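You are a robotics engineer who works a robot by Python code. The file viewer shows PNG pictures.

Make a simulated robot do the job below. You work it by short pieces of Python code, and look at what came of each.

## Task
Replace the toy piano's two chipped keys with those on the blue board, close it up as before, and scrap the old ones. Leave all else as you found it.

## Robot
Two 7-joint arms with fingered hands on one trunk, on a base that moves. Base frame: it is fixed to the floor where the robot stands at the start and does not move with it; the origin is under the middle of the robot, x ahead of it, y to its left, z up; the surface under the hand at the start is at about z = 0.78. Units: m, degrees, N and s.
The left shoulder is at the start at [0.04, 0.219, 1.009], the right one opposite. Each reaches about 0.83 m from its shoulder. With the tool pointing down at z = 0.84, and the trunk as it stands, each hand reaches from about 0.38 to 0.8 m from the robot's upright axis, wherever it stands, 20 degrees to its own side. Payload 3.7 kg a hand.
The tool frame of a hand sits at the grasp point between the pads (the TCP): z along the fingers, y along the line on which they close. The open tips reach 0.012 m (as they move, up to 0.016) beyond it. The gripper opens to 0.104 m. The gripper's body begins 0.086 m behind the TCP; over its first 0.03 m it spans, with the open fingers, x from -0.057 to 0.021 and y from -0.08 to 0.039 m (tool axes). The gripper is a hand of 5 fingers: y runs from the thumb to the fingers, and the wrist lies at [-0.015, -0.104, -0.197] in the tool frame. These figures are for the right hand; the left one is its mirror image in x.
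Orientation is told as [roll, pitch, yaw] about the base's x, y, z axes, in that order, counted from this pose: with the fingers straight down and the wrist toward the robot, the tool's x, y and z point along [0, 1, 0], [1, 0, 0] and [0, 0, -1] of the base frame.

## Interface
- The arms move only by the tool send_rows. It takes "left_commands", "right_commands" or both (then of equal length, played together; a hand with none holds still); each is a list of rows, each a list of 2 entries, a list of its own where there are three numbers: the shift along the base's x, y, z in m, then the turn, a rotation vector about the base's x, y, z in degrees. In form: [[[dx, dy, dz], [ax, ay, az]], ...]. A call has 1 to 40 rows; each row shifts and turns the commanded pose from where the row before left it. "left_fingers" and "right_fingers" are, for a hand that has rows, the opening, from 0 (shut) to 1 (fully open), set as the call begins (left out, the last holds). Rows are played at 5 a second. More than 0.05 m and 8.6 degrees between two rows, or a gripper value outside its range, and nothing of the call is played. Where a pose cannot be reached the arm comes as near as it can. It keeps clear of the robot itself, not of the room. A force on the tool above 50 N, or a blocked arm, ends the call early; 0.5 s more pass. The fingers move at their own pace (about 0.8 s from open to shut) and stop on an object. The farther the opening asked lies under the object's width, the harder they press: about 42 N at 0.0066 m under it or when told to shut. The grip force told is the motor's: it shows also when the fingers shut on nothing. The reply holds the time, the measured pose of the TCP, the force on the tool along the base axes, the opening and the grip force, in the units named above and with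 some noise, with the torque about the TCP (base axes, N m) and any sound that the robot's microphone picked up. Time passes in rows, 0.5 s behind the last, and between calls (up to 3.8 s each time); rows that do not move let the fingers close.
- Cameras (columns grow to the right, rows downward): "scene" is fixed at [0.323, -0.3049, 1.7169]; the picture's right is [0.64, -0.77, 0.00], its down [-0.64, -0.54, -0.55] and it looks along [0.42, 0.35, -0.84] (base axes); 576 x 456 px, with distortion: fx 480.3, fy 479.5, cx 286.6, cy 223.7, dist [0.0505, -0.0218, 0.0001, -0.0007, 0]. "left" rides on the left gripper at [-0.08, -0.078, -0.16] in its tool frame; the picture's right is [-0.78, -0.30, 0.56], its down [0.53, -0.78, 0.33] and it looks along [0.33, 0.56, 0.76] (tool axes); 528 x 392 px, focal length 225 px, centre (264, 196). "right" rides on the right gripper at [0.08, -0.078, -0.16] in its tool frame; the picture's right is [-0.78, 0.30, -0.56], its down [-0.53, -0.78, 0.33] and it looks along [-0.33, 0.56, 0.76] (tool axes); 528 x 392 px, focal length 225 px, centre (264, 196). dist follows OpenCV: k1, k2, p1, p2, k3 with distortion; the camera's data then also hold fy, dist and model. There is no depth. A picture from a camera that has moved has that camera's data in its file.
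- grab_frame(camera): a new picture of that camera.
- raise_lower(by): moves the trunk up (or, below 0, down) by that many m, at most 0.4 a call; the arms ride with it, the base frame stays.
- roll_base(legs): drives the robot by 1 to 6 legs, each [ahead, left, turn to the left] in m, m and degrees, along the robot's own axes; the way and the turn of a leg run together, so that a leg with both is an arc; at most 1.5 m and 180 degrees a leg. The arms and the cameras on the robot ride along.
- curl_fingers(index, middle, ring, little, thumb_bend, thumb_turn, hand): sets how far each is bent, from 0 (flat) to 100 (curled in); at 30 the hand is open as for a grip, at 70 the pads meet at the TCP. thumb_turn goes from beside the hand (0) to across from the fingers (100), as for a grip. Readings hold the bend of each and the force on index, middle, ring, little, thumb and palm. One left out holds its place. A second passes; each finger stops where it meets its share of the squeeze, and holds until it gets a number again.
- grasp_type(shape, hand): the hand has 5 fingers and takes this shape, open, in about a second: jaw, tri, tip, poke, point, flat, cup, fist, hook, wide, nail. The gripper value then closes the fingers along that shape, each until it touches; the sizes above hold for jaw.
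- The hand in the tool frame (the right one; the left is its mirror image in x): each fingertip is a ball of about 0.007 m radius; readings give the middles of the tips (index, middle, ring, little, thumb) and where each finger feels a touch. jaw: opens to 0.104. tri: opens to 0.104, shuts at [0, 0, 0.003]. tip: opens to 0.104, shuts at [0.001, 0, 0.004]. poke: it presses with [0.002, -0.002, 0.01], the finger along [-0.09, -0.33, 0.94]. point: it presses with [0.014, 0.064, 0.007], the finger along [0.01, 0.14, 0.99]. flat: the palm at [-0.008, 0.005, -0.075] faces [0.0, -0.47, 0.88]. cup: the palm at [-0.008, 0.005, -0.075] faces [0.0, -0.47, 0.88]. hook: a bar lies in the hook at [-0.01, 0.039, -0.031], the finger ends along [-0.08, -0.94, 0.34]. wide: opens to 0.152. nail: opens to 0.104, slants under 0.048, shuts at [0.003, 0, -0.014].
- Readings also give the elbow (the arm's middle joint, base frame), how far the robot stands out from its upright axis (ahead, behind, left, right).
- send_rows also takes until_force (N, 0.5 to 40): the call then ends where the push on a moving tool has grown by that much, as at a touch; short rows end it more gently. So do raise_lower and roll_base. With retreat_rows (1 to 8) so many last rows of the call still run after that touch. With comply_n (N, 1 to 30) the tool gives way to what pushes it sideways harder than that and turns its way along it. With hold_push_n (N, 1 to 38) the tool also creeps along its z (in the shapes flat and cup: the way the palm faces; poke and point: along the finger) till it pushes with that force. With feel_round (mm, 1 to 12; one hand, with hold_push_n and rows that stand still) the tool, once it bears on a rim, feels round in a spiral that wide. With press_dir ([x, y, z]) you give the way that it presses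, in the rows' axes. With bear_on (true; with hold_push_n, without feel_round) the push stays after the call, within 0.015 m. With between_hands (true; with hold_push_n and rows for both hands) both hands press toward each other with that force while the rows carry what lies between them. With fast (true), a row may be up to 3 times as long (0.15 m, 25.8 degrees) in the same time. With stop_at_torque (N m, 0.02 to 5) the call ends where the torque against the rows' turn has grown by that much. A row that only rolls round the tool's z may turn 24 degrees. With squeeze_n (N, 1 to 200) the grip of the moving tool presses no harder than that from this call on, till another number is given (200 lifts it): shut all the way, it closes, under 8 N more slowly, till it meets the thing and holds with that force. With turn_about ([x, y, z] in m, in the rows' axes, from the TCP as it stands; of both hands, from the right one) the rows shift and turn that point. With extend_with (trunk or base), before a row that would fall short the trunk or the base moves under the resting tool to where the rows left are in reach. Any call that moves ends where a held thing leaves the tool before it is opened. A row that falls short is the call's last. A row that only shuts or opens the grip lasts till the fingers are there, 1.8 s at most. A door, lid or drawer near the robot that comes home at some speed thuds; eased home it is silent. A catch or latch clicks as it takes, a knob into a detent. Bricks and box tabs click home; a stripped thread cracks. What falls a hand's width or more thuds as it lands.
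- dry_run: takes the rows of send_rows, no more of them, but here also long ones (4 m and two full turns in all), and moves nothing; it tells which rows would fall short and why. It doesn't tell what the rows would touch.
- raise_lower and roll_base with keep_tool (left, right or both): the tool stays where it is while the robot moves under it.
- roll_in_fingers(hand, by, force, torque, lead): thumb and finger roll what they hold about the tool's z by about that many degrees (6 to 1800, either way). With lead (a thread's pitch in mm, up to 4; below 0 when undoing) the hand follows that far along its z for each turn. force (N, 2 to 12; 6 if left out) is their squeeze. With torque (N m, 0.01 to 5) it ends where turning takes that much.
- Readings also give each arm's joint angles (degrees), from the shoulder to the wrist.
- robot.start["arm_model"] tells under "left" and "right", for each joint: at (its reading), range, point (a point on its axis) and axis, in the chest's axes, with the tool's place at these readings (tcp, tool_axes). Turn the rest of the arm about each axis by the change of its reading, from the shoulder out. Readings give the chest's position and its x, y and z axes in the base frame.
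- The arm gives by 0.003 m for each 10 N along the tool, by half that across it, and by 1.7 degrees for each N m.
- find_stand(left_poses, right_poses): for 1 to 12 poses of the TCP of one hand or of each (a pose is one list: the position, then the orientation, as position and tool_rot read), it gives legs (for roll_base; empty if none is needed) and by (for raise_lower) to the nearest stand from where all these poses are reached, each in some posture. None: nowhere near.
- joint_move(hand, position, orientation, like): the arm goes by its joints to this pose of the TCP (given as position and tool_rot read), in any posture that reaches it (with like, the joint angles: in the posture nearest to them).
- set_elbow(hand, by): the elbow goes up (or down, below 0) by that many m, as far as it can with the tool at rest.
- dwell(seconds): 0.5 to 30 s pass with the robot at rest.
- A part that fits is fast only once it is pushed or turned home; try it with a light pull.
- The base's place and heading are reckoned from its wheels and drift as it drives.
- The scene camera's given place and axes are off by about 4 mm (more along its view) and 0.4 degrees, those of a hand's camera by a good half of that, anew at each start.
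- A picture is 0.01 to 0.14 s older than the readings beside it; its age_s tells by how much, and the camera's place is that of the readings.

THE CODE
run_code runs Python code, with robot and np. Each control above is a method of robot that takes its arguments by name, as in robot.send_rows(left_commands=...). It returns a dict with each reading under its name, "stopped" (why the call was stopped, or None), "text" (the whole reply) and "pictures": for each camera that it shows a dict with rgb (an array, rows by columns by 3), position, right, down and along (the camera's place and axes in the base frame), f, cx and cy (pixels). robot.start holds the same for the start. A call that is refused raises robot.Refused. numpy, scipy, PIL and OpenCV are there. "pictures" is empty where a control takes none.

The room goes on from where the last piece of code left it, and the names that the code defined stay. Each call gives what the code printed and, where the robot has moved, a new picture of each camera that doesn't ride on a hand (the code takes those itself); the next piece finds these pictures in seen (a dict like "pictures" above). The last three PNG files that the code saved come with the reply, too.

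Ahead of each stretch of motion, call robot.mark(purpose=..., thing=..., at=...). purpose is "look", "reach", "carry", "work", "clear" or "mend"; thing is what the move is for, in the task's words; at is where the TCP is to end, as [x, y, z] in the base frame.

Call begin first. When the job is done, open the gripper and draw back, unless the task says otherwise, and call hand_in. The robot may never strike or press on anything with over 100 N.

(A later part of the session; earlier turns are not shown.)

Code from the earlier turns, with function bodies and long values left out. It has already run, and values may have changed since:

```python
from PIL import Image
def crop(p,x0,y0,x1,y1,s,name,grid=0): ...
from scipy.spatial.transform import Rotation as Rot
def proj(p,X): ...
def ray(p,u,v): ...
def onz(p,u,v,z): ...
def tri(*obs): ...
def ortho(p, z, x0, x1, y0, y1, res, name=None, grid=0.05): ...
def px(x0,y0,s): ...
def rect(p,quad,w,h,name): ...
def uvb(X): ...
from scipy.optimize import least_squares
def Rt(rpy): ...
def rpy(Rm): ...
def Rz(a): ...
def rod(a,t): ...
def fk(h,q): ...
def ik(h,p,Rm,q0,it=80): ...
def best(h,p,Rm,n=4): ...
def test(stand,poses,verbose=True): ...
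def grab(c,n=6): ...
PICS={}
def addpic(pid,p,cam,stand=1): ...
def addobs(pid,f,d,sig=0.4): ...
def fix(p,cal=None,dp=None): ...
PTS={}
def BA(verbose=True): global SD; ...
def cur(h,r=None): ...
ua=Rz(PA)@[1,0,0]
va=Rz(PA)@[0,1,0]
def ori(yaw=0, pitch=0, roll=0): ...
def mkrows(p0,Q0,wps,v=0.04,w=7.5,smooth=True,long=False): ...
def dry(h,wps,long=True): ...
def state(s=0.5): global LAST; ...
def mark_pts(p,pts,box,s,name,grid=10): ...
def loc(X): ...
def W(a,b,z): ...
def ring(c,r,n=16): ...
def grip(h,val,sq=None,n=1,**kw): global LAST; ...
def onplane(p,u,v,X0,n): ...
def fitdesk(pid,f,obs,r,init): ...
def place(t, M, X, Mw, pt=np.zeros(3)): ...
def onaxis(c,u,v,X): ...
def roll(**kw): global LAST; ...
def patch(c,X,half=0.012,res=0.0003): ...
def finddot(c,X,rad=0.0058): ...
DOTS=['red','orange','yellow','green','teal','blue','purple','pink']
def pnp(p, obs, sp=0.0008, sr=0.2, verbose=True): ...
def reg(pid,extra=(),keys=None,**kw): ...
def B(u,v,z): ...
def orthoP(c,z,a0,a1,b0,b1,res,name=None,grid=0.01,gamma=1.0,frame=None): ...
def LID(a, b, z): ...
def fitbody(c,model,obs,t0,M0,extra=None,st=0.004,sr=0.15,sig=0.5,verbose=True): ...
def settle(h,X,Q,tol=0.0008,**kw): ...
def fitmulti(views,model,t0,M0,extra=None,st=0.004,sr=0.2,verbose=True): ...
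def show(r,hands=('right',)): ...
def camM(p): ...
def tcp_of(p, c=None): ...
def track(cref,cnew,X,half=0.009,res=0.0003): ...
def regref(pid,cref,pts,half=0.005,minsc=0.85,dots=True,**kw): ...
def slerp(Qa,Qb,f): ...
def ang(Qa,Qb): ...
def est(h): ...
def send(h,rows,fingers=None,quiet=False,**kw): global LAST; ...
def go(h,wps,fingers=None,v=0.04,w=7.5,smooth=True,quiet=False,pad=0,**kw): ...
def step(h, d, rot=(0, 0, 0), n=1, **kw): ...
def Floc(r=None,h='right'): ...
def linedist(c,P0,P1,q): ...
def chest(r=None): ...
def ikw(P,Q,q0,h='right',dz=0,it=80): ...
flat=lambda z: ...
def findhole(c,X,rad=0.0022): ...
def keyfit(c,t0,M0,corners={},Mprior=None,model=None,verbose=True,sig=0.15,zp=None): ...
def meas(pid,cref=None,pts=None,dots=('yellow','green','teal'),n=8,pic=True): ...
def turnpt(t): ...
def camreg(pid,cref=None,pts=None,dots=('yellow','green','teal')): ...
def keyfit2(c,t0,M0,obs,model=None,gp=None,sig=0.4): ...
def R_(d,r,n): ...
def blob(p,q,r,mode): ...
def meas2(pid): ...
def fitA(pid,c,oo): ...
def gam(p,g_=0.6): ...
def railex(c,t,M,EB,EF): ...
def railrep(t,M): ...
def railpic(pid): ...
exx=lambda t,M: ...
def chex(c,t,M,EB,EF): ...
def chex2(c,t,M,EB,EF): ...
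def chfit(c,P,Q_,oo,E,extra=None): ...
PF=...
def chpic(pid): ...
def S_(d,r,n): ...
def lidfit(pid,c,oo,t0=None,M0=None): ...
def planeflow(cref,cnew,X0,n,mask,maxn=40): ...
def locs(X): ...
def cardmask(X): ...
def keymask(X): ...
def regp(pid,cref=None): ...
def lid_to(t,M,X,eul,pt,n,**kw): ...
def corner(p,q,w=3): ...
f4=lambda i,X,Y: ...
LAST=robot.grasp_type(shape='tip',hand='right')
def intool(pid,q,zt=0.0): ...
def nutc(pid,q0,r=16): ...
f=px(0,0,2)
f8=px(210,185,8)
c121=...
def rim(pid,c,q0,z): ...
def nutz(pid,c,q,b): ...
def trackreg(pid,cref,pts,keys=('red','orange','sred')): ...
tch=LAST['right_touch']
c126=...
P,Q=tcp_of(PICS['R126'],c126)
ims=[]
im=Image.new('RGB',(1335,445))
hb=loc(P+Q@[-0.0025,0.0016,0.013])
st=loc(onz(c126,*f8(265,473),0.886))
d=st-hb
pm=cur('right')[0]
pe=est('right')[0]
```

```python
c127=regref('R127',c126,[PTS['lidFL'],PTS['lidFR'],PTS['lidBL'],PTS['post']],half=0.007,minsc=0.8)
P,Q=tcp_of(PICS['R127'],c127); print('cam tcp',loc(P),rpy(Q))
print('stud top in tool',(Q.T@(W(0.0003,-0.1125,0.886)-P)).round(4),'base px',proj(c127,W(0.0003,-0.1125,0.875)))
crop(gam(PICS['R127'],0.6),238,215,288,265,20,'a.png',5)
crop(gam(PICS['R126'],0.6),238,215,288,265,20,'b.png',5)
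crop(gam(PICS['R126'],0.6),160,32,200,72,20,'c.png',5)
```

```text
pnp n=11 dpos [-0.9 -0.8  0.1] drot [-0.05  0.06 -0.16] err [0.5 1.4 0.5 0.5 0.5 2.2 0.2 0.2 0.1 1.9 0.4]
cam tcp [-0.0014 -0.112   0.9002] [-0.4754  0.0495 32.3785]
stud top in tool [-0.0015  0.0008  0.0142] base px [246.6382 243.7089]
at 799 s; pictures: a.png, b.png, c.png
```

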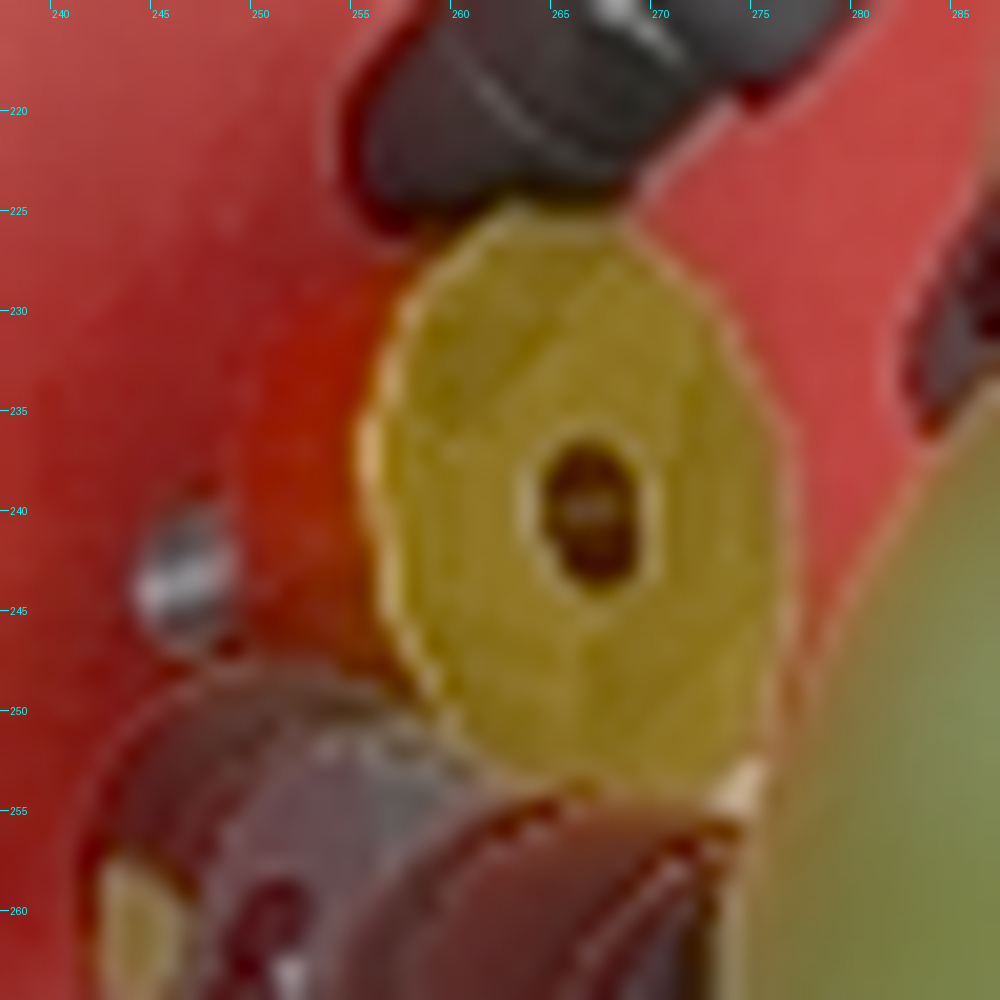

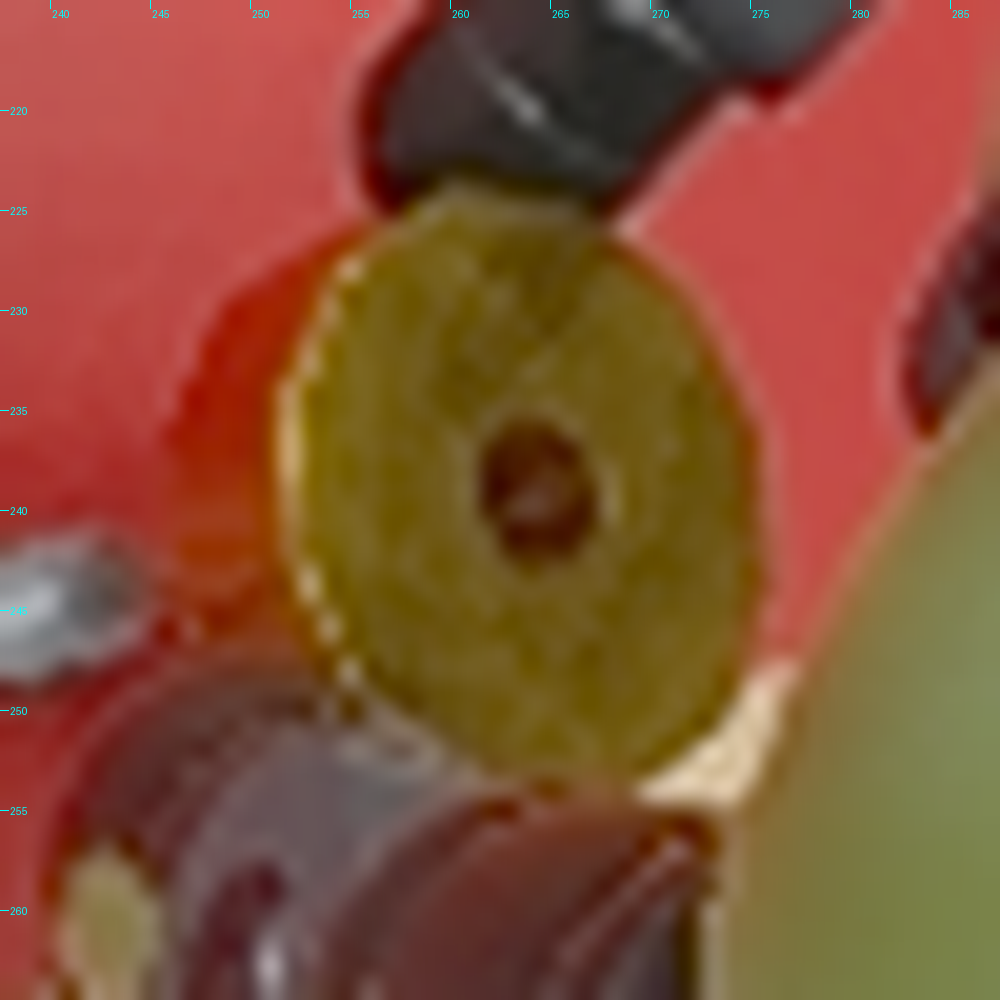

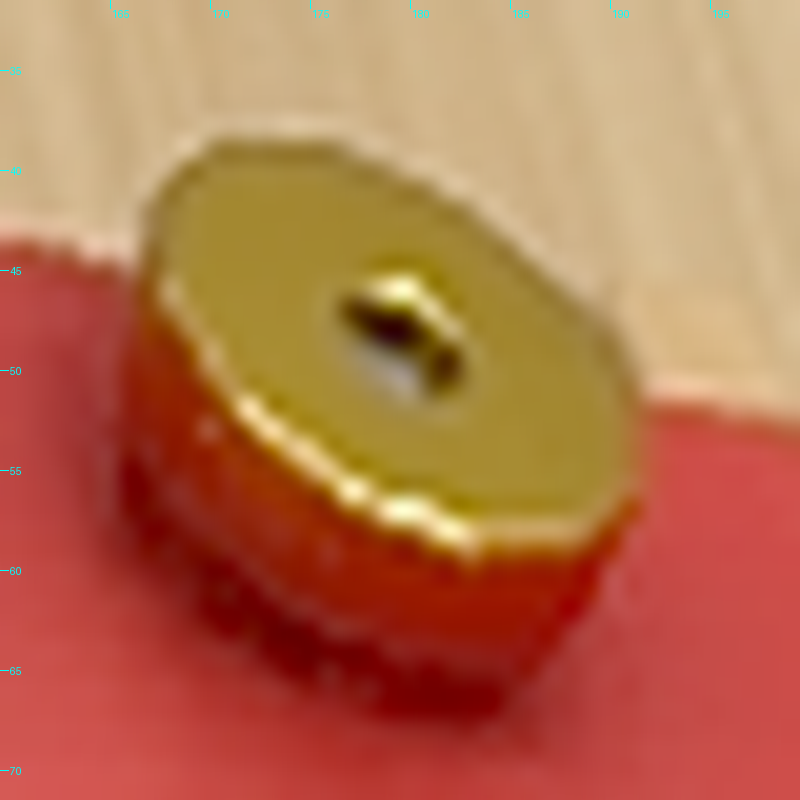

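```python
f20=px(238,215,20)
def nutfit(pid,c,top,side,hole,z0=0.0,sz=0.001):
    P,Q=tcp_of(PICS[pid],c); th=np.linspace(0,2*np.pi,721)
    def un(x):
        M=Rot.from_rotvec([x[3],x[4],0]).as_matrix(); return x[:3],M
    def circ(t,M,h): return proj(c,P+(t+np.stack([0.0129*np.cos(th),0.0129*np.sin(th),np.full_like(th,h)],1)@M.T)@Q.T)
    def res(x):
        t,M=un(x); o=[]
        for pts,h,sg in ((top,0,0.3),(side,0.008,0.6)):
            cc=circ(t,M,h); ce=cc.mean(0)
            for q in pts:
                q=np.array(q); i=np.argmin(np.linalg.norm(cc[:-1]-q,axis=1)); tg=cc[i+1]-cc[i]; tg/=np.linalg.norm(tg); o.append((tg[0]*(q-cc[i])[1]-tg[1]*(q-cc[i])[0])/sg)
        o+=list((proj(c,P+Q@t)-hole)/0.3); o.append((t[2]-z0)/sz); return np.array(o)
    s=least_squares(res,[-0.004,0.001,z0,0,0.2],x_scale=[1e-3]*3+[1e-2]*2,diff_step=1e-2); t,M=un(s.x)
    print(np.round(s.fun,1)); print('top',t.round(4),'tilt',np.degrees(s.x[3:]).round(1),'mid',(t+M@[0,0,0.0045]).round(4),'bottom',(t+M@[0,0,0.0143]).round(4)); return t,M
nutfit('R127',c127,[f20(*q) for q in [(520,205),(610,208),(715,285),(790,440),(795,560),(775,700),(740,780),(440,720),(380,580),(360,450),(400,310),(450,250)]],[f20(*q) for q in [(240,440),(255,350),(320,280)]],f20(590,515))
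nutfit('R126',c126,[f20(*q) for q in [(470,182),(610,230),(700,300),(758,430),(768,570),(740,690),(640,785),(345,680),(300,580),(277,440),(310,310),(380,230)]],[f20(*q) for q in [(170,440),(210,320),(290,255)]],f20(540,495))
print(LAST['right_fingertips'])
```

```text
[-0.9 -1.3 -0.8 -0.1  1.5 -0.  -2.6 -0.   0.7 -0.6 -0.1  0.3 -0.3 -1.3 -0.3  0.5 -1.2 -1.7]
top [-0.0059  0.0018 -0.0017] tilt [1.6 8.6] mid [-0.0052  0.0017  0.0028] bottom [-0.0038  0.0014  0.0125]
[-1.6  0.9 -0.8  0.1  0.5 -0.8 -0.3 -0.3  0.4 -0.2 -0.3  0.2 -0.8 -1.1 -0.3 -1.  -0.9 -1. ]
top [-0.0033  0.0014 -0.001 ] tilt [0.1 1.7] mid [-0.0032  0.0014  0.0035] bottom [-0.0029  0.0014  0.0133]
[[0.0009, 0.0158, 0.0034], [-0.0082, -0.0028, -0.0535], [-0.0246, -0.0065, -0.0612], [-0.0356, -0.0069, -0.0671], [0.0001, -0.0189, 0.0016]]
at 799 s; pictures: none, as the robot has not moved
```

```python
robot.mark(purpose='mend',thing='right lid nut',at=[float(x) for x in W(0,-0.1124,0.894)])
def tmove(dt,rt,about,n,pad=2,**kw):
    p,Q=cur('right'); d=Q@np.array(dt,float); r=Q@np.array(rt,float)
    return send('right',S_([d@ua,d@va,d[2]],[r@ua,r@va,r[2]],n)+[[[0,0,0],[0,0,0]]]*pad,turn_about=[float(x) for x in Q@np.array(about,float)],**kw)
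tmove([0.0012,-0.0005,-0.0003],[0,-9,0],[-0.003,0.0,0.0125],7)
addpic('R128',grab('right'),'right')
c128=regref('R128',c126,[PTS['lidFL'],PTS['lidFR'],PTS['lidBL'],PTS['post']],half=0.007,minsc=0.8)
P,Q=tcp_of(PICS['R128'],c128); print('cam tcp',loc(P),rpy(Q))
print('stud top in tool',(Q.T@(W(0.0003,-0.1125,0.886)-P)).round(4),'base px',proj(c128,W(0.0003,-0.1125,0.875)))
crop(gam(PICS['R128'],0.6),238,215,288,265,20,'a.png',5)
```

```text
stopped: None t 801.2
  right pos [0.7601, -0.0138, 0.8987] loc [-0.0036 -0.1084  0.8987] rot [-9.2, 0.0, 32.3] F [0.11, -0.16, -0.12] gap 0.0173 grip 3.2 ff [2.8, 0.1, 0.1, 0.0, 2.6, 0.0]
   q [92.4, 81.0, -76.6, 120.1, 72.9, -75.0, 27.8] elbow(bench) [ 0.572 -0.152  1.023] chest z 1.0175
   touch [[-0.0019, 0.0108, 0.0052], None, None, None, [-0.0024, -0.013, 0.0042]]
pnp n=8 dpos [-0.7  0.2  0.7] drot [-0.25  0.07 -0.06] err [0.3 0.4 0.5 2.7 0.1 0.1 0.5 0.4]
cam tcp [-0.0038 -0.1098  0.901 ] [-9.4153  0.3    32.1375]
stud top in tool [-0.0023  0.0011  0.0156] base px [245.3287 243.1542]
at 801 s; pictures: scene, a.png
```

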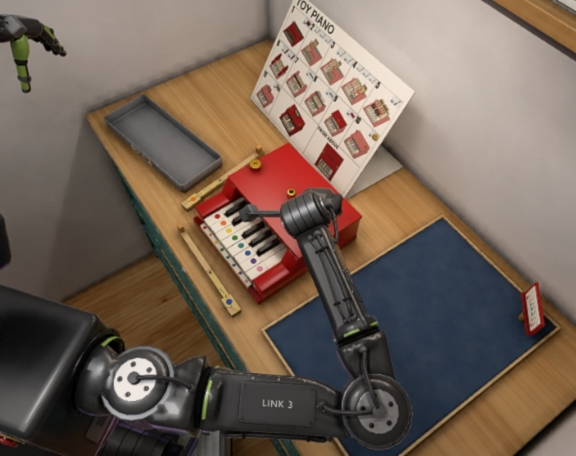

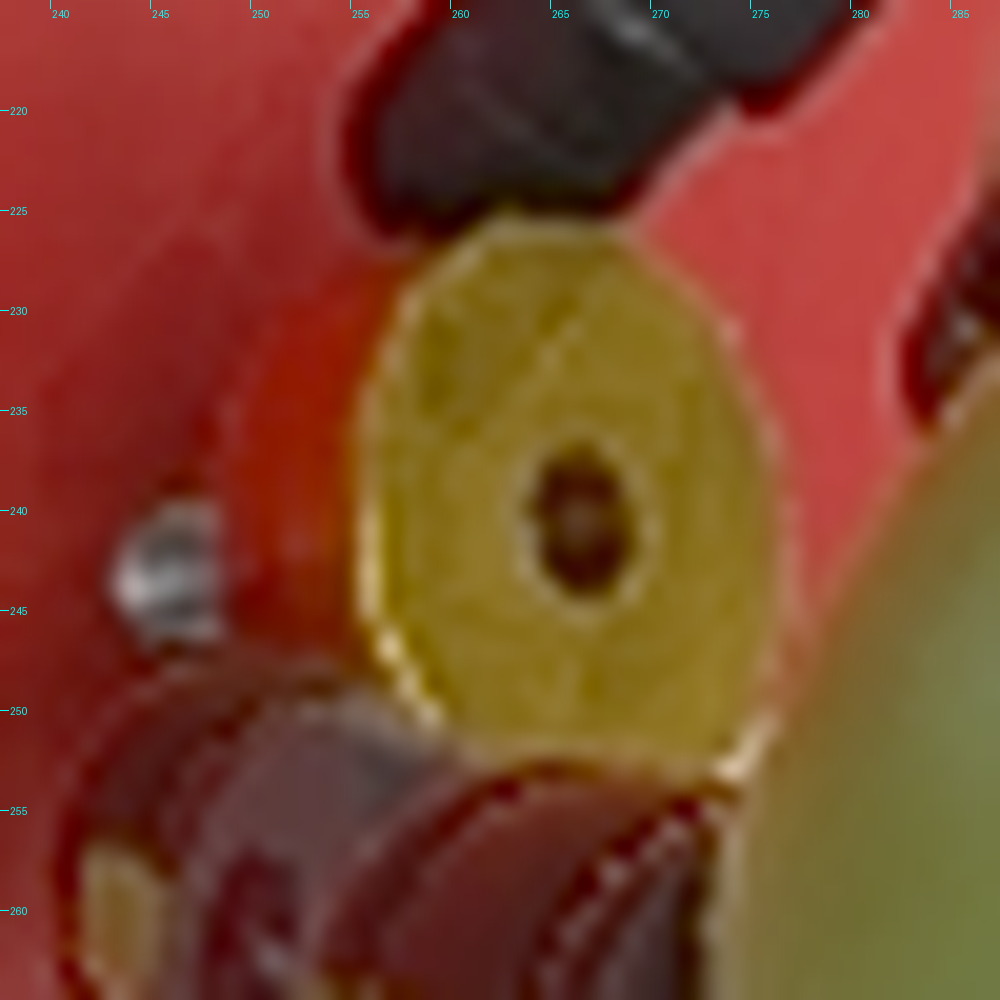

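```python
send('right',R_([0,0,-0.0075],[0,0,0],7),until_force=2.5); print(Floc()); print(LAST['right_fingertips'])
addpic('R129',grab('right'),'right')
c129=regref('R129',c126,[PTS['lidFL'],PTS['lidFR'],PTS['lidBL'],PTS['post']],half=0.007,minsc=0.8)
P,Q=tcp_of(PICS['R129'],c129); print('cam tcp',loc(P),rpy(Q))
print('stud top in tool',(Q.T@(W(0.0003,-0.1125,0.886)-P)).round(4),'base px',proj(c129,W(0.0003,-0.1125,0.875)))
mark_pts(gam(c129,0.6),[W(0.0003,-0.1125,z) for z in (0.875,0.886,0.8937,0.9003)],(238,215,288,265),20,'a.png',5)
```

```text
stopped: None t 803.1
  right pos [0.7597, -0.0126, 0.8909] loc [-0.0043 -0.1074  0.8909] rot [-9.2, 0.0, 32.3] F [-1.2, 1.2, -1.5] gap 0.0176 grip 5.3 ff [3.7, 0.0, 0.0, 0.0, 4.0, 0.1]
   q [91.4, 81.3, -77.0, 120.5, 72.0, -73.9, 28.1] elbow(bench) [ 0.572 -0.155  1.027] chest z 1.0175
   touch [[-0.0007, 0.0102, 0.0031], None, None, None, [-0.0018, -0.0134, 0.004]]
[-1.44  0.9  -1.5 ]
[[0.0004, 0.0148, 0.004], [-0.0082, -0.0028, -0.0535], [-0.0246, -0.0065, -0.0612], [-0.0356, -0.0069, -0.0671], [0.0012, -0.0191, 0.0032]]
pnp n=8 dpos [-1.1 -0.   0.9] drot [-0.23  0.02 -0.18] err [0.2 0.4 0.5 2.8 0.1 0.1 0.5 0.3]
cam tcp [-0.0041 -0.1096  0.8935] [-9.4131  0.2849 32.1489]
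stud top in tool [-0.0039  0.0011  0.0082] base px [250.7169 242.5694]
at 803 s; pictures: scene, a.png
```

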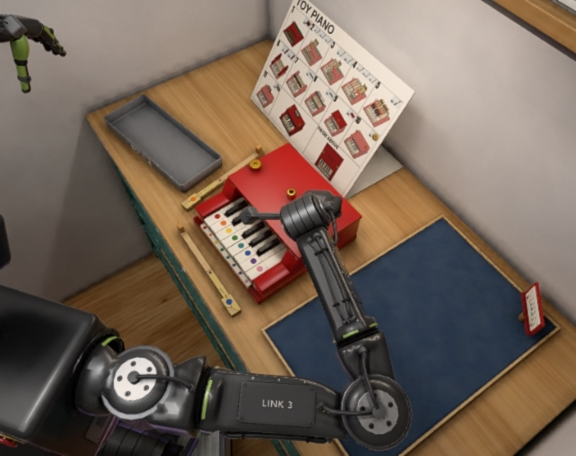

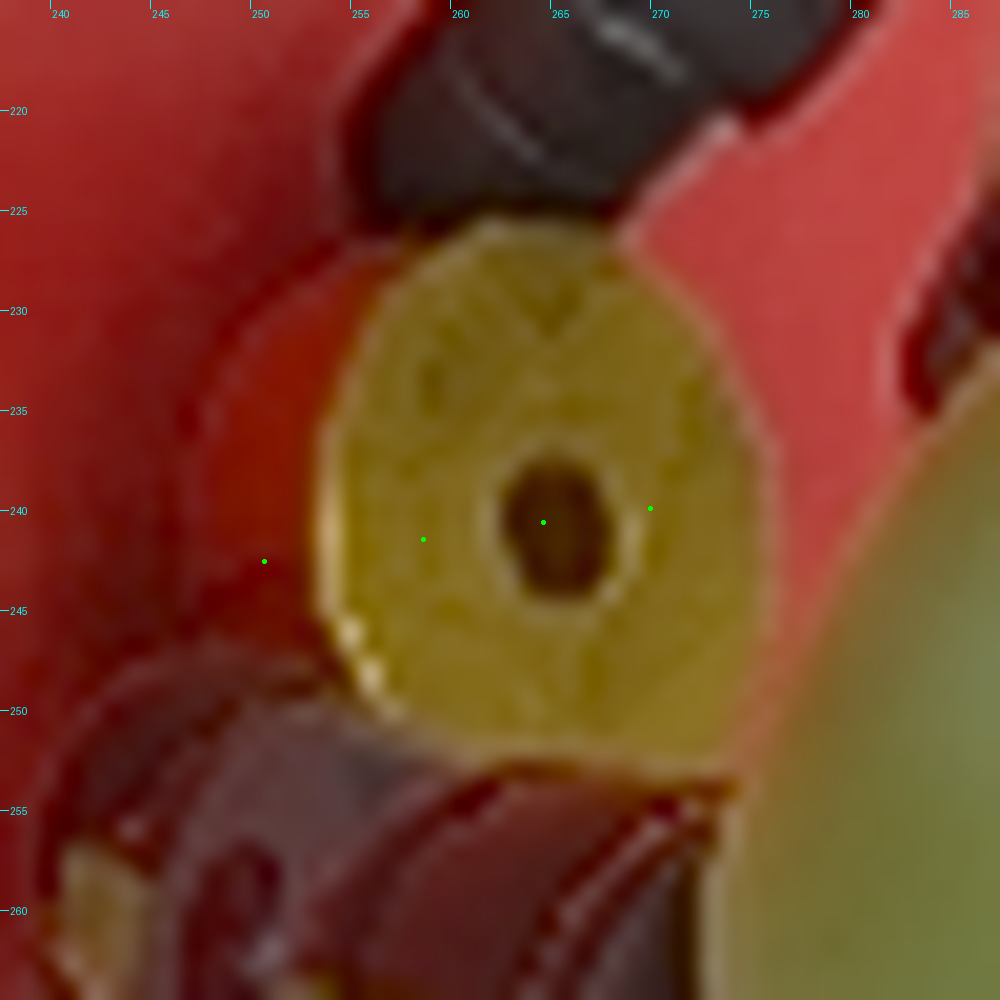

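```python
robot.mark(purpose='work',thing='right lid nut',at=[float(x) for x in W(0,-0.1124,0.8895)])
grip('right',0.33)
go('right',[(W(-0.0016,-0.1118,0.8932),ori(45),0.002)],w=2.5,pad=1)
addpic('R130',grab('right'),'right')
c130=regref('R130',c126,[PTS['lidFL'],PTS['lidFR'],PTS['lidBL'],PTS['post']],half=0.007,minsc=0.8)
P,Q=tcp_of(PICS['R130'],c130); print('cam tcp',loc(P),rpy(Q))
print('nut top in tool',(Q.T@(W(0.0003,-0.1125,0.8937)-P)).round(4))
mark_pts(gam(c130,0.6),[W(0.0003,-0.1125,z) for z in (0.875,0.886,0.8937,0.9003)],(235,212,290,267),18,'a.png',5)
```

```text
stopped: None t 804.4
  right pos [0.7618, -0.0126, 0.8917] loc [-0.0022 -0.1069  0.8917] rot [-9.2, 0.0, 32.3] F [-0.39, 0.24, -0.41] gap 0.0335 grip 0.1 ff [0.0, 0.1, 0.0, 0.0, 0.0, 0.1]
   q [91.4, 81.2, -77.0, 120.4, 72.0, -73.9, 28.1] elbow(bench) [ 0.572 -0.155  1.027] chest z 1.0175
   tips [[0.0, 0.0255, 0.0043], [-0.0085, -0.003, -0.0495], [-0.0252, -0.0068, -0.0562], [-0.0369, -0.0063, -0.0629], [0.001, -0.0257, 0.0028]]
stopped: None t 805.8
  right pos [0.7612, -0.0172, 0.8933] loc [-0.0018 -0.1115  0.8933] rot [0.0, 0.1, 32.2] F [-0.4, 0.7, -0.3] gap 0.0335 grip 0.1 ff [0.1, 0.1, 0.0, 0.1, 0.0, 0.1]
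   q [90.3, 83.9, -75.9, 115.6, 81.9, -68.9, 23.8] elbow(bench) [ 0.563 -0.166  1.024] chest z 1.0175
pnp n=10 dpos [-0.3 -1.3  0.8] drot [-0.16 -0.01 -0.16] err [0.2 1.6 0.4 0.5 0.4 2.3 0.2 0.2 0.1 0. ]
cam tcp [-0.0016 -0.1133  0.8946] [-0.0958  0.2936 32.2553]
nut top in tool [-0.0008  0.0019  0.0009]
at 806 s; pictures: scene, a.png
```

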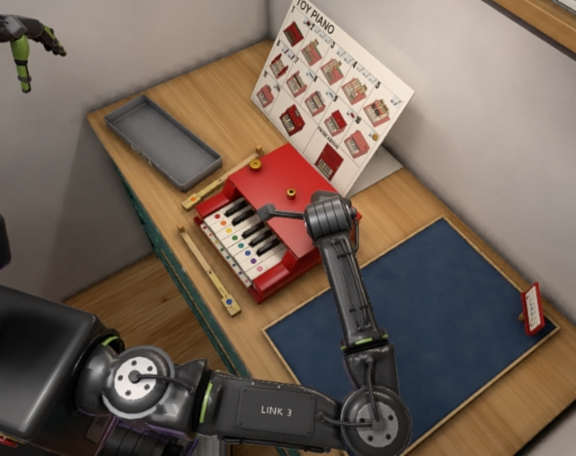

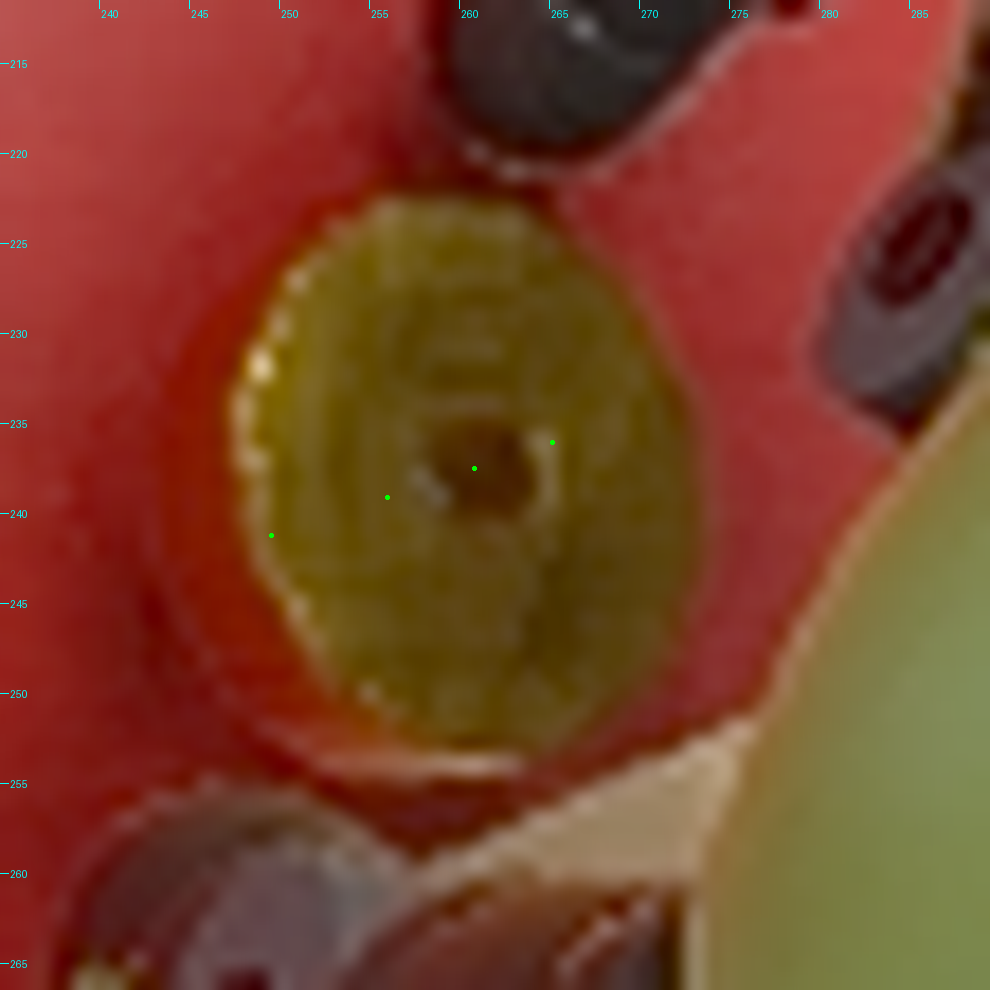

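```python
roll(by=1200,lead=0.8,force=6,torque=0.12)
addpic('R131',grab('right'),'right')
c131=regref('R131',c126,[PTS['lidFL'],PTS['lidFR'],PTS['lidBL'],PTS['post']],half=0.007,minsc=0.8)
P,Q=tcp_of(PICS['R131'],c131); print('cam tcp',loc(P),rpy(Q))
mark_pts(gam(c131,0.6),[W(0.0003,-0.1125,z) for z in (0.875,0.886,0.8893,0.8937)],(235,212,290,267),18,'a.png',5)
```

```text
stopped: None t 868.2
  right pos [0.7622, -0.0171, 0.8882] loc [-0.0008 -0.1112  0.8882] rot [0.0, 0.1, 32.2] F [-0.32, 0.76, -0.02] gap 0.0278 grip 0.1 ff [0.0, 0.1, 0.0, 0.1, 0.0, 0.0]
   q [89.9, 84.1, -76.2, 115.8, 81.6, -68.2, 23.8] elbow(bench) [ 0.558 -0.168  1.023] chest z 1.0175
   extra {'fingers rolled': 1200.0, 'strokes': 30}
   tips [[0.0046, 0.0213, 0.0045], [-0.0087, -0.0015, -0.0513], [-0.0244, -0.0046, -0.0602], [-0.037, -0.0069, -0.0648], [-0.0041, -0.0231, 0.0032]]
pnp n=10 dpos [-0.1 -0.4  0.4] drot [-0.16 -0.   -0.06] err [0.3 1.6 0.4 0.4 0.4 2.3 0.2 0.2 0.2 0.1]
cam tcp [-0.0014 -0.1138  0.891 ] [-0.1826  0.296  32.2872]
at 868 s; pictures: scene, a.png
```

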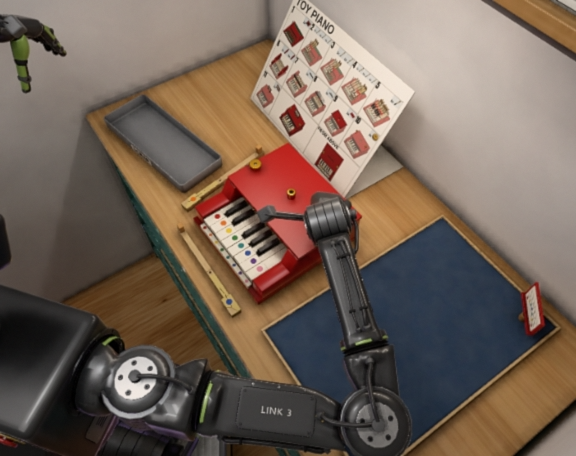

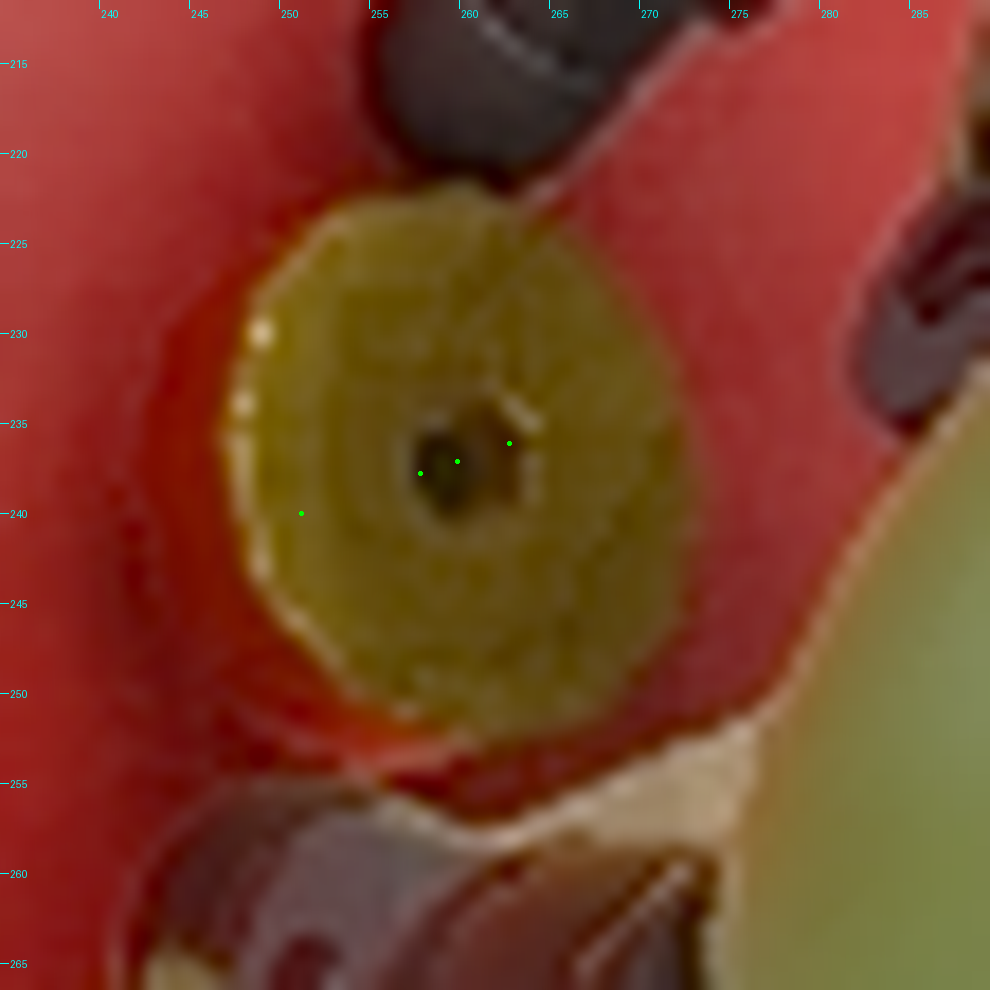

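```python
roll(by=700,lead=0.1,force=6,torque=0.12)
addpic('R132',grab('right'),'right')
c132=regref('R132',c126,[PTS['lidFL'],PTS['lidFR'],PTS['lidBL'],PTS['post']],half=0.007,minsc=0.8)
P,Q=tcp_of(PICS['R132'],c132); print('cam tcp',loc(P),rpy(Q))
mark_pts(gam(c132,0.6),[W(0.0003,-0.1125,z) for z in (0.875,0.886,0.8893,0.8937)],(235,212,290,267),18,'a.png',5)
crop(PICS['R132'],0,0,528,392,2,'b.png')
```

```text
stopped: the grip shut on nothing t 932.6
  right pos [0.7711, -0.0444, 0.8874] loc [ 0.0139 -0.1358  0.8874] rot [0.3, -0.1, -48.6] F [-0.65, -8.55, 0.34] gap 0.0038 grip 41.8 ff [13.3, 0.0, 0.0, 0.1, 0.0, 0.0]
   q [135.5, 59.3, -133.5, 113.9, 75.2, -96.0, 116.7] elbow(bench) [ 0.594 -0.081  1.133] chest z 1.0178
   touch [[0.0094, -0.0187, 0.0011], None, None, None, None]
   extra {'fingers rolled': 351.0, 'strokes': 9}
   tips [[0.0067, -0.0196, -0.0068], [-0.0087, -0.0007, -0.0548], [-0.0251, -0.0054, -0.0644], [-0.0358, -0.0063, -0.07], [-0.0021, 0.0126, -0.011]]
cam tcp [ 0.0119 -0.135   0.8892] [  0.2837  -0.0748 -48.4982]
at 933 s; pictures: scene, a.png, b.png
```

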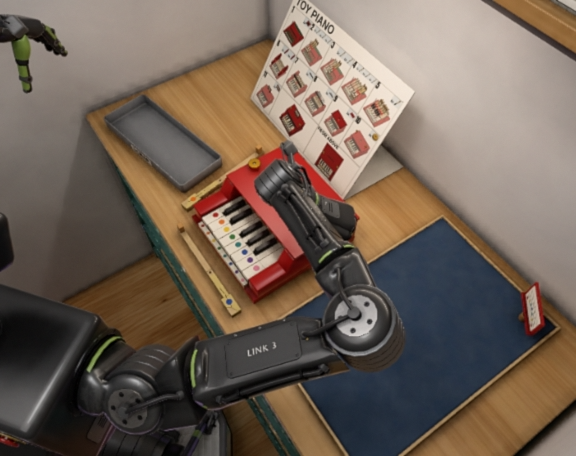

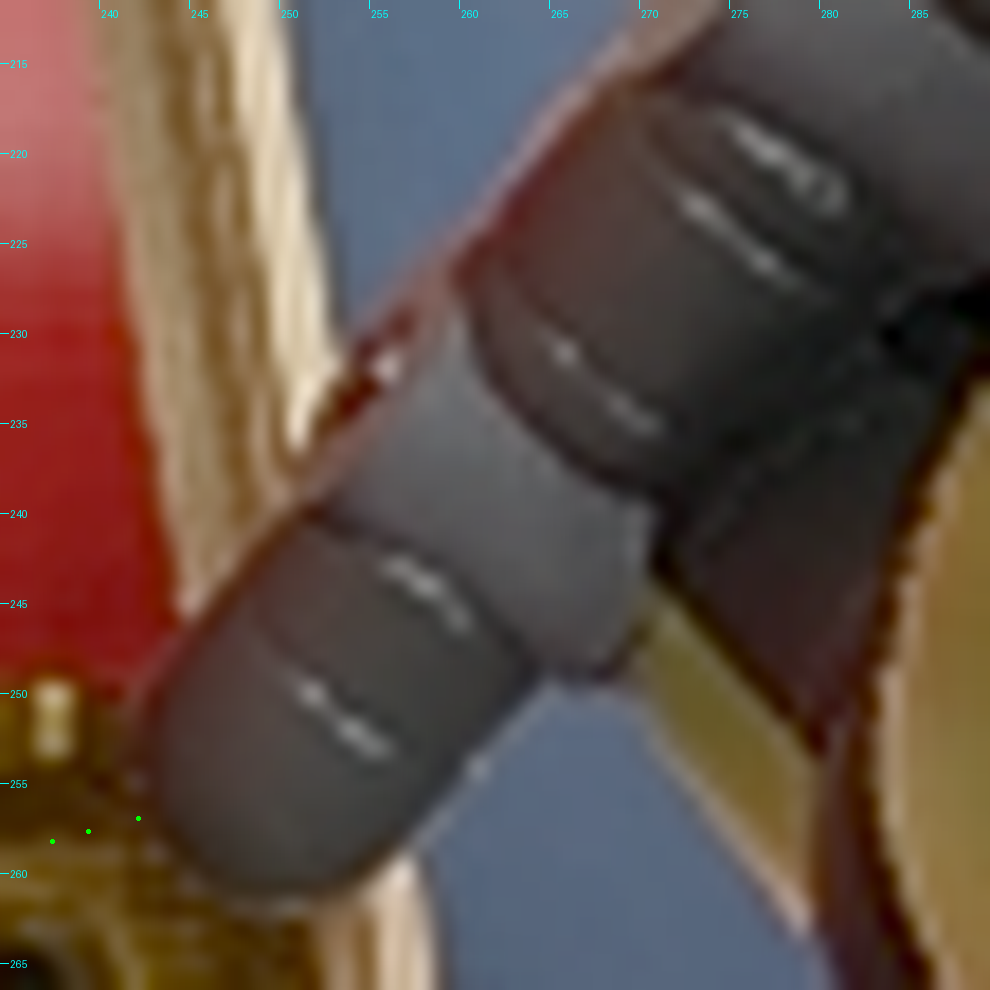

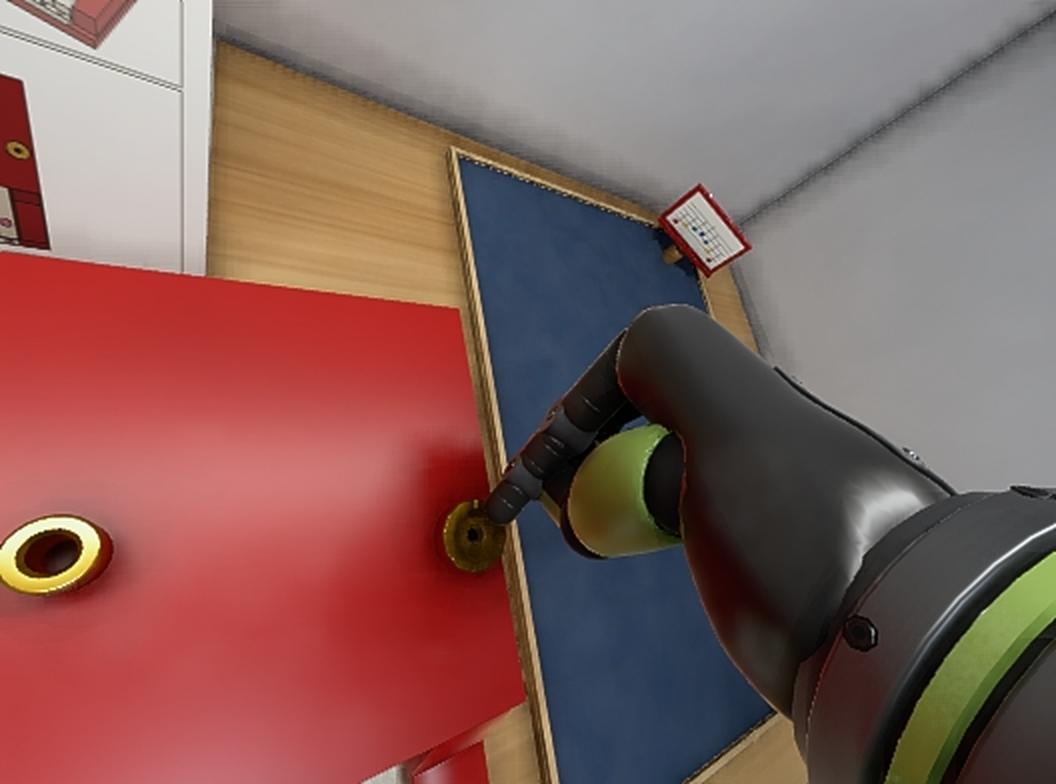

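```python
print(LAST['text'][-900:])
addpic('S132',grab('scene'),'scene'); cs=fix(PICS['S132']); mark_pts(cs,[PTS[k] for k in ['lidFL','lidFR','lidBL','lidBR','baseFR','baseFL','nutL','post']+DOTS],(170,120,390,330),5,'a.png')
for k in DOTS:
    q=finddot(cs,PTS[k]); print(k,None if q is None else loc(onz(cs,*q,0.8269)).round(4))
c=fix(PICS['R132']); print('nut',loc(onz(c,*f(474,536),0.8893)),'post',loc(onz(c,*f(49,552),0.893)),'FR',loc(onz(c,*f(525,703),0.875)),'BR',loc(onz(c,*f(459,309),0.875)))
crop(gam(PICS['R132'],0.6),210,235,265,295,16,'b.png',5)
```

```text
-4.1]
right_mean force: [-0.65, -8.55, 0.34]
right_torque: [-0.12, -0.02, -0.06]
right_finger_gap: 0.0038
right_gripper_force: 41.8
right_shape: tip
right_bend: [78.0, 98.0, 100.0, 100.0, 85.0, 100.0]
right_finger forces: [13.3, 0.0, 0.0, 0.1, 0.0, 0.0]
right_fingertips: [[0.0067, -0.0196, -0.0068], [-0.0087, -0.0007, -0.0548], [-0.0251, -0.0054, -0.0644], [-0.0358, -0.0063, -0.07], [-0.0021, 0.0126, -0.011]]
right_touch: [[0.0094, -0.0187, 0.0011], -, -, -, -]
right_joint angles: [135.5, 59.3, -133.5, 113.9, 75.2, -96.0, 116.7]
right_elbow: [0.5524, -0.2316, 1.133]
trunk travel left (down, up): [-0.257, 0.215]
robot x, y, heading: [0.2126, 0.1507, 22.6]
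stands out: [0.62, 0.416, 0.501, 0.565]
chest position: [0.2129, 0.1466, 1.0178]
chest axes: [[0.9244, 0.3814, -0.0019], [-0.3814, 0.9244, 0.003], [0.0029, -0.002, 1.0]]
fingers rolled: 351.0
strokes: 9
stopped: the grip shut on nothing
red [-0.1277  0.0878  0.8269]
orange [-0.1269  0.064   0.8269]
yellow None
green None
teal None
blue [-0.1292 -0.0297  0.8269]
purple None
pink None
nut [-0.0062 -0.1086  0.8893] post [0.0126 0.0026 0.893 ] FR [-0.071  -0.1251  0.875 ] BR [ 0.0987 -0.1297  0.875 ]
at 933 s; pictures: a.png, b.png
```

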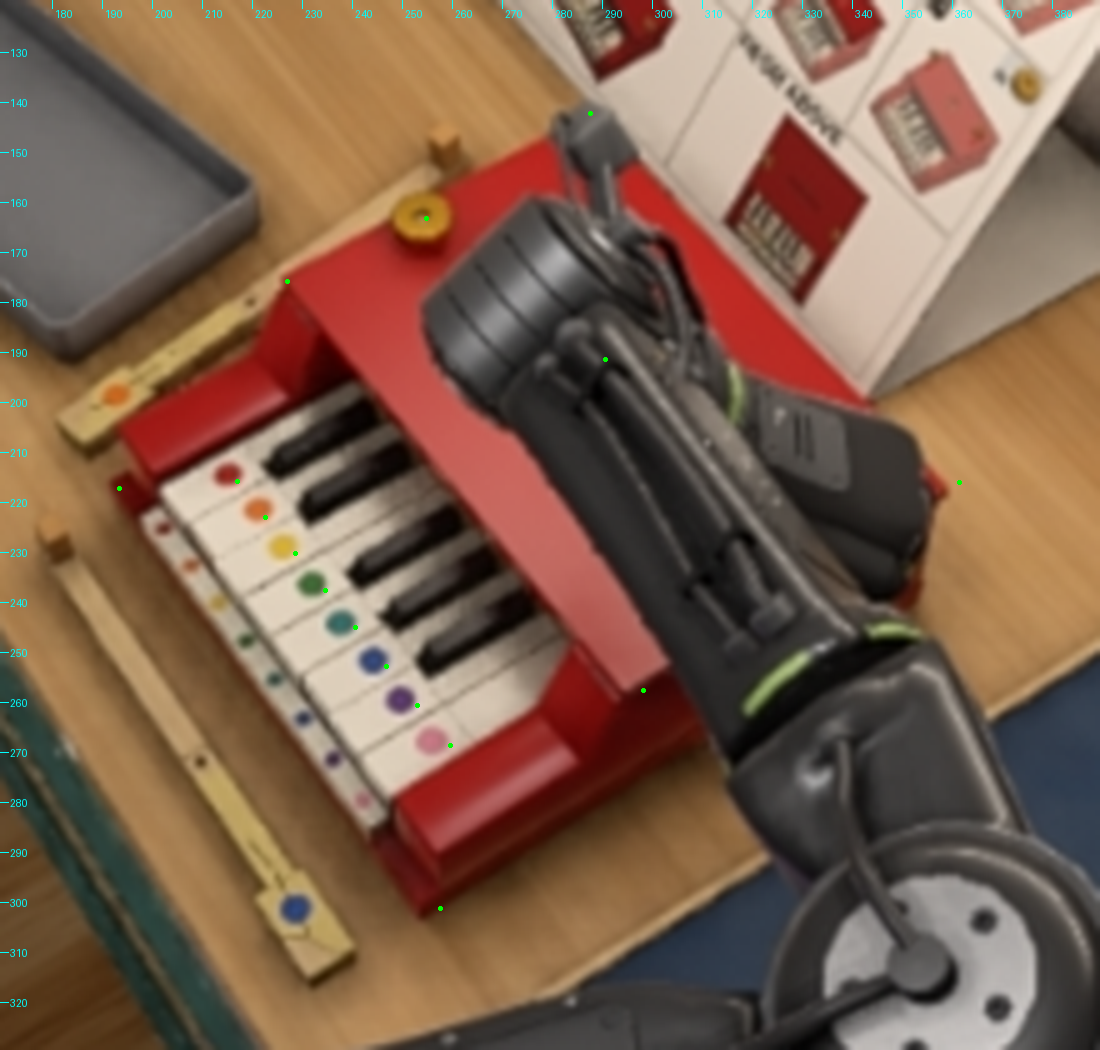

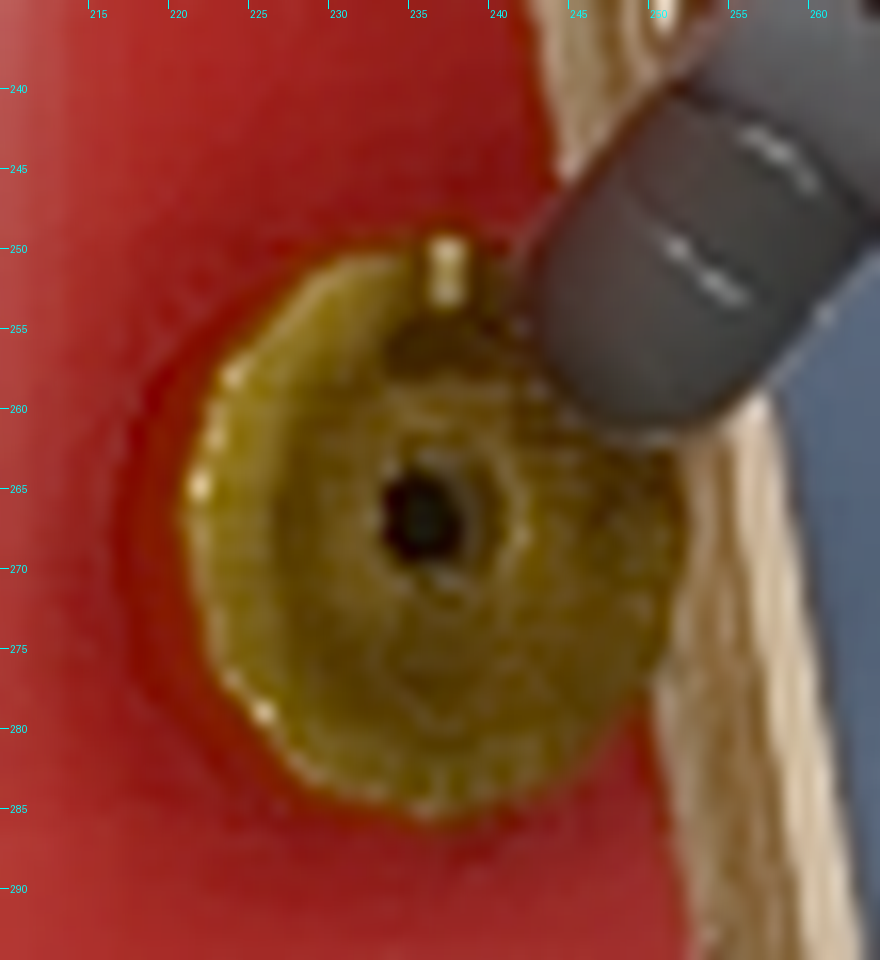

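```python
p,Q=cur('right')
robot.mark(purpose='mend',thing='right lid nut',at=[float(x) for x in W(-0.006,-0.1085,0.889)])
send('right',R_([0.002,-0.005,0.004],[0,0,0],1)+R_([0.001,-0.002,0.02],[0,0,0],2),squeeze_n=10)
go('right',[(W(0.003,-0.125,0.92),ori(-10)),(W(-0.007,-0.1075,0.915),ori(25))],fingers=0.38,v=0.02,pad=1)
print(LAST['right_fingertips'])
addpic('R133',grab('right'),'right'); addpic('S133',grab('scene'),'scene')
crop(PICS['R133'],0,0,528,392,2,'a.png'); crop(gam(PICS['R133'],0.6),210,185,310,285,8,'b.png',10)
```

```text
stopped: None t 933.7
  right pos [0.7699, -0.0468, 0.915] loc [ 0.0133 -0.1385  0.915 ] rot [0.6, 0.3, -48.0] F [0.9, 0.4, -0.3] gap 0.0043 grip 0.0 ff [0.0, 0.0, 0.1, 0.0, 0.0, 0.0]
   q [137.0, 60.8, -129.9, 112.8, 76.5, -99.3, 112.8] elbow(bench) [ 0.593 -0.092  1.132] chest z 1.0191
stopped: None t 936.3
  right pos [0.7566, -0.0129, 0.9139] loc [-0.0072 -0.1083  0.9139] rot [0.2, 0.0, 12.6] F [0.8, 0.2, -0.2] gap 0.0364 grip 0.0 ff [0.0, 0.0, 0.1, 0.0, 0.0, 0.0]
   q [134.8, 78.7, -120.5, 120.3, 75.2, -73.7, 52.3] elbow(bench) [ 0.566 -0.159  1.073] chest z 1.0196
[[0.0015, 0.0272, 0.0039], [-0.0086, -0.0044, -0.0476], [-0.0251, -0.0072, -0.0559], [-0.0363, -0.0076, -0.0618], [-0.0003, -0.028, 0.003]]
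at 936 s; pictures: scene, a.png, b.png
```

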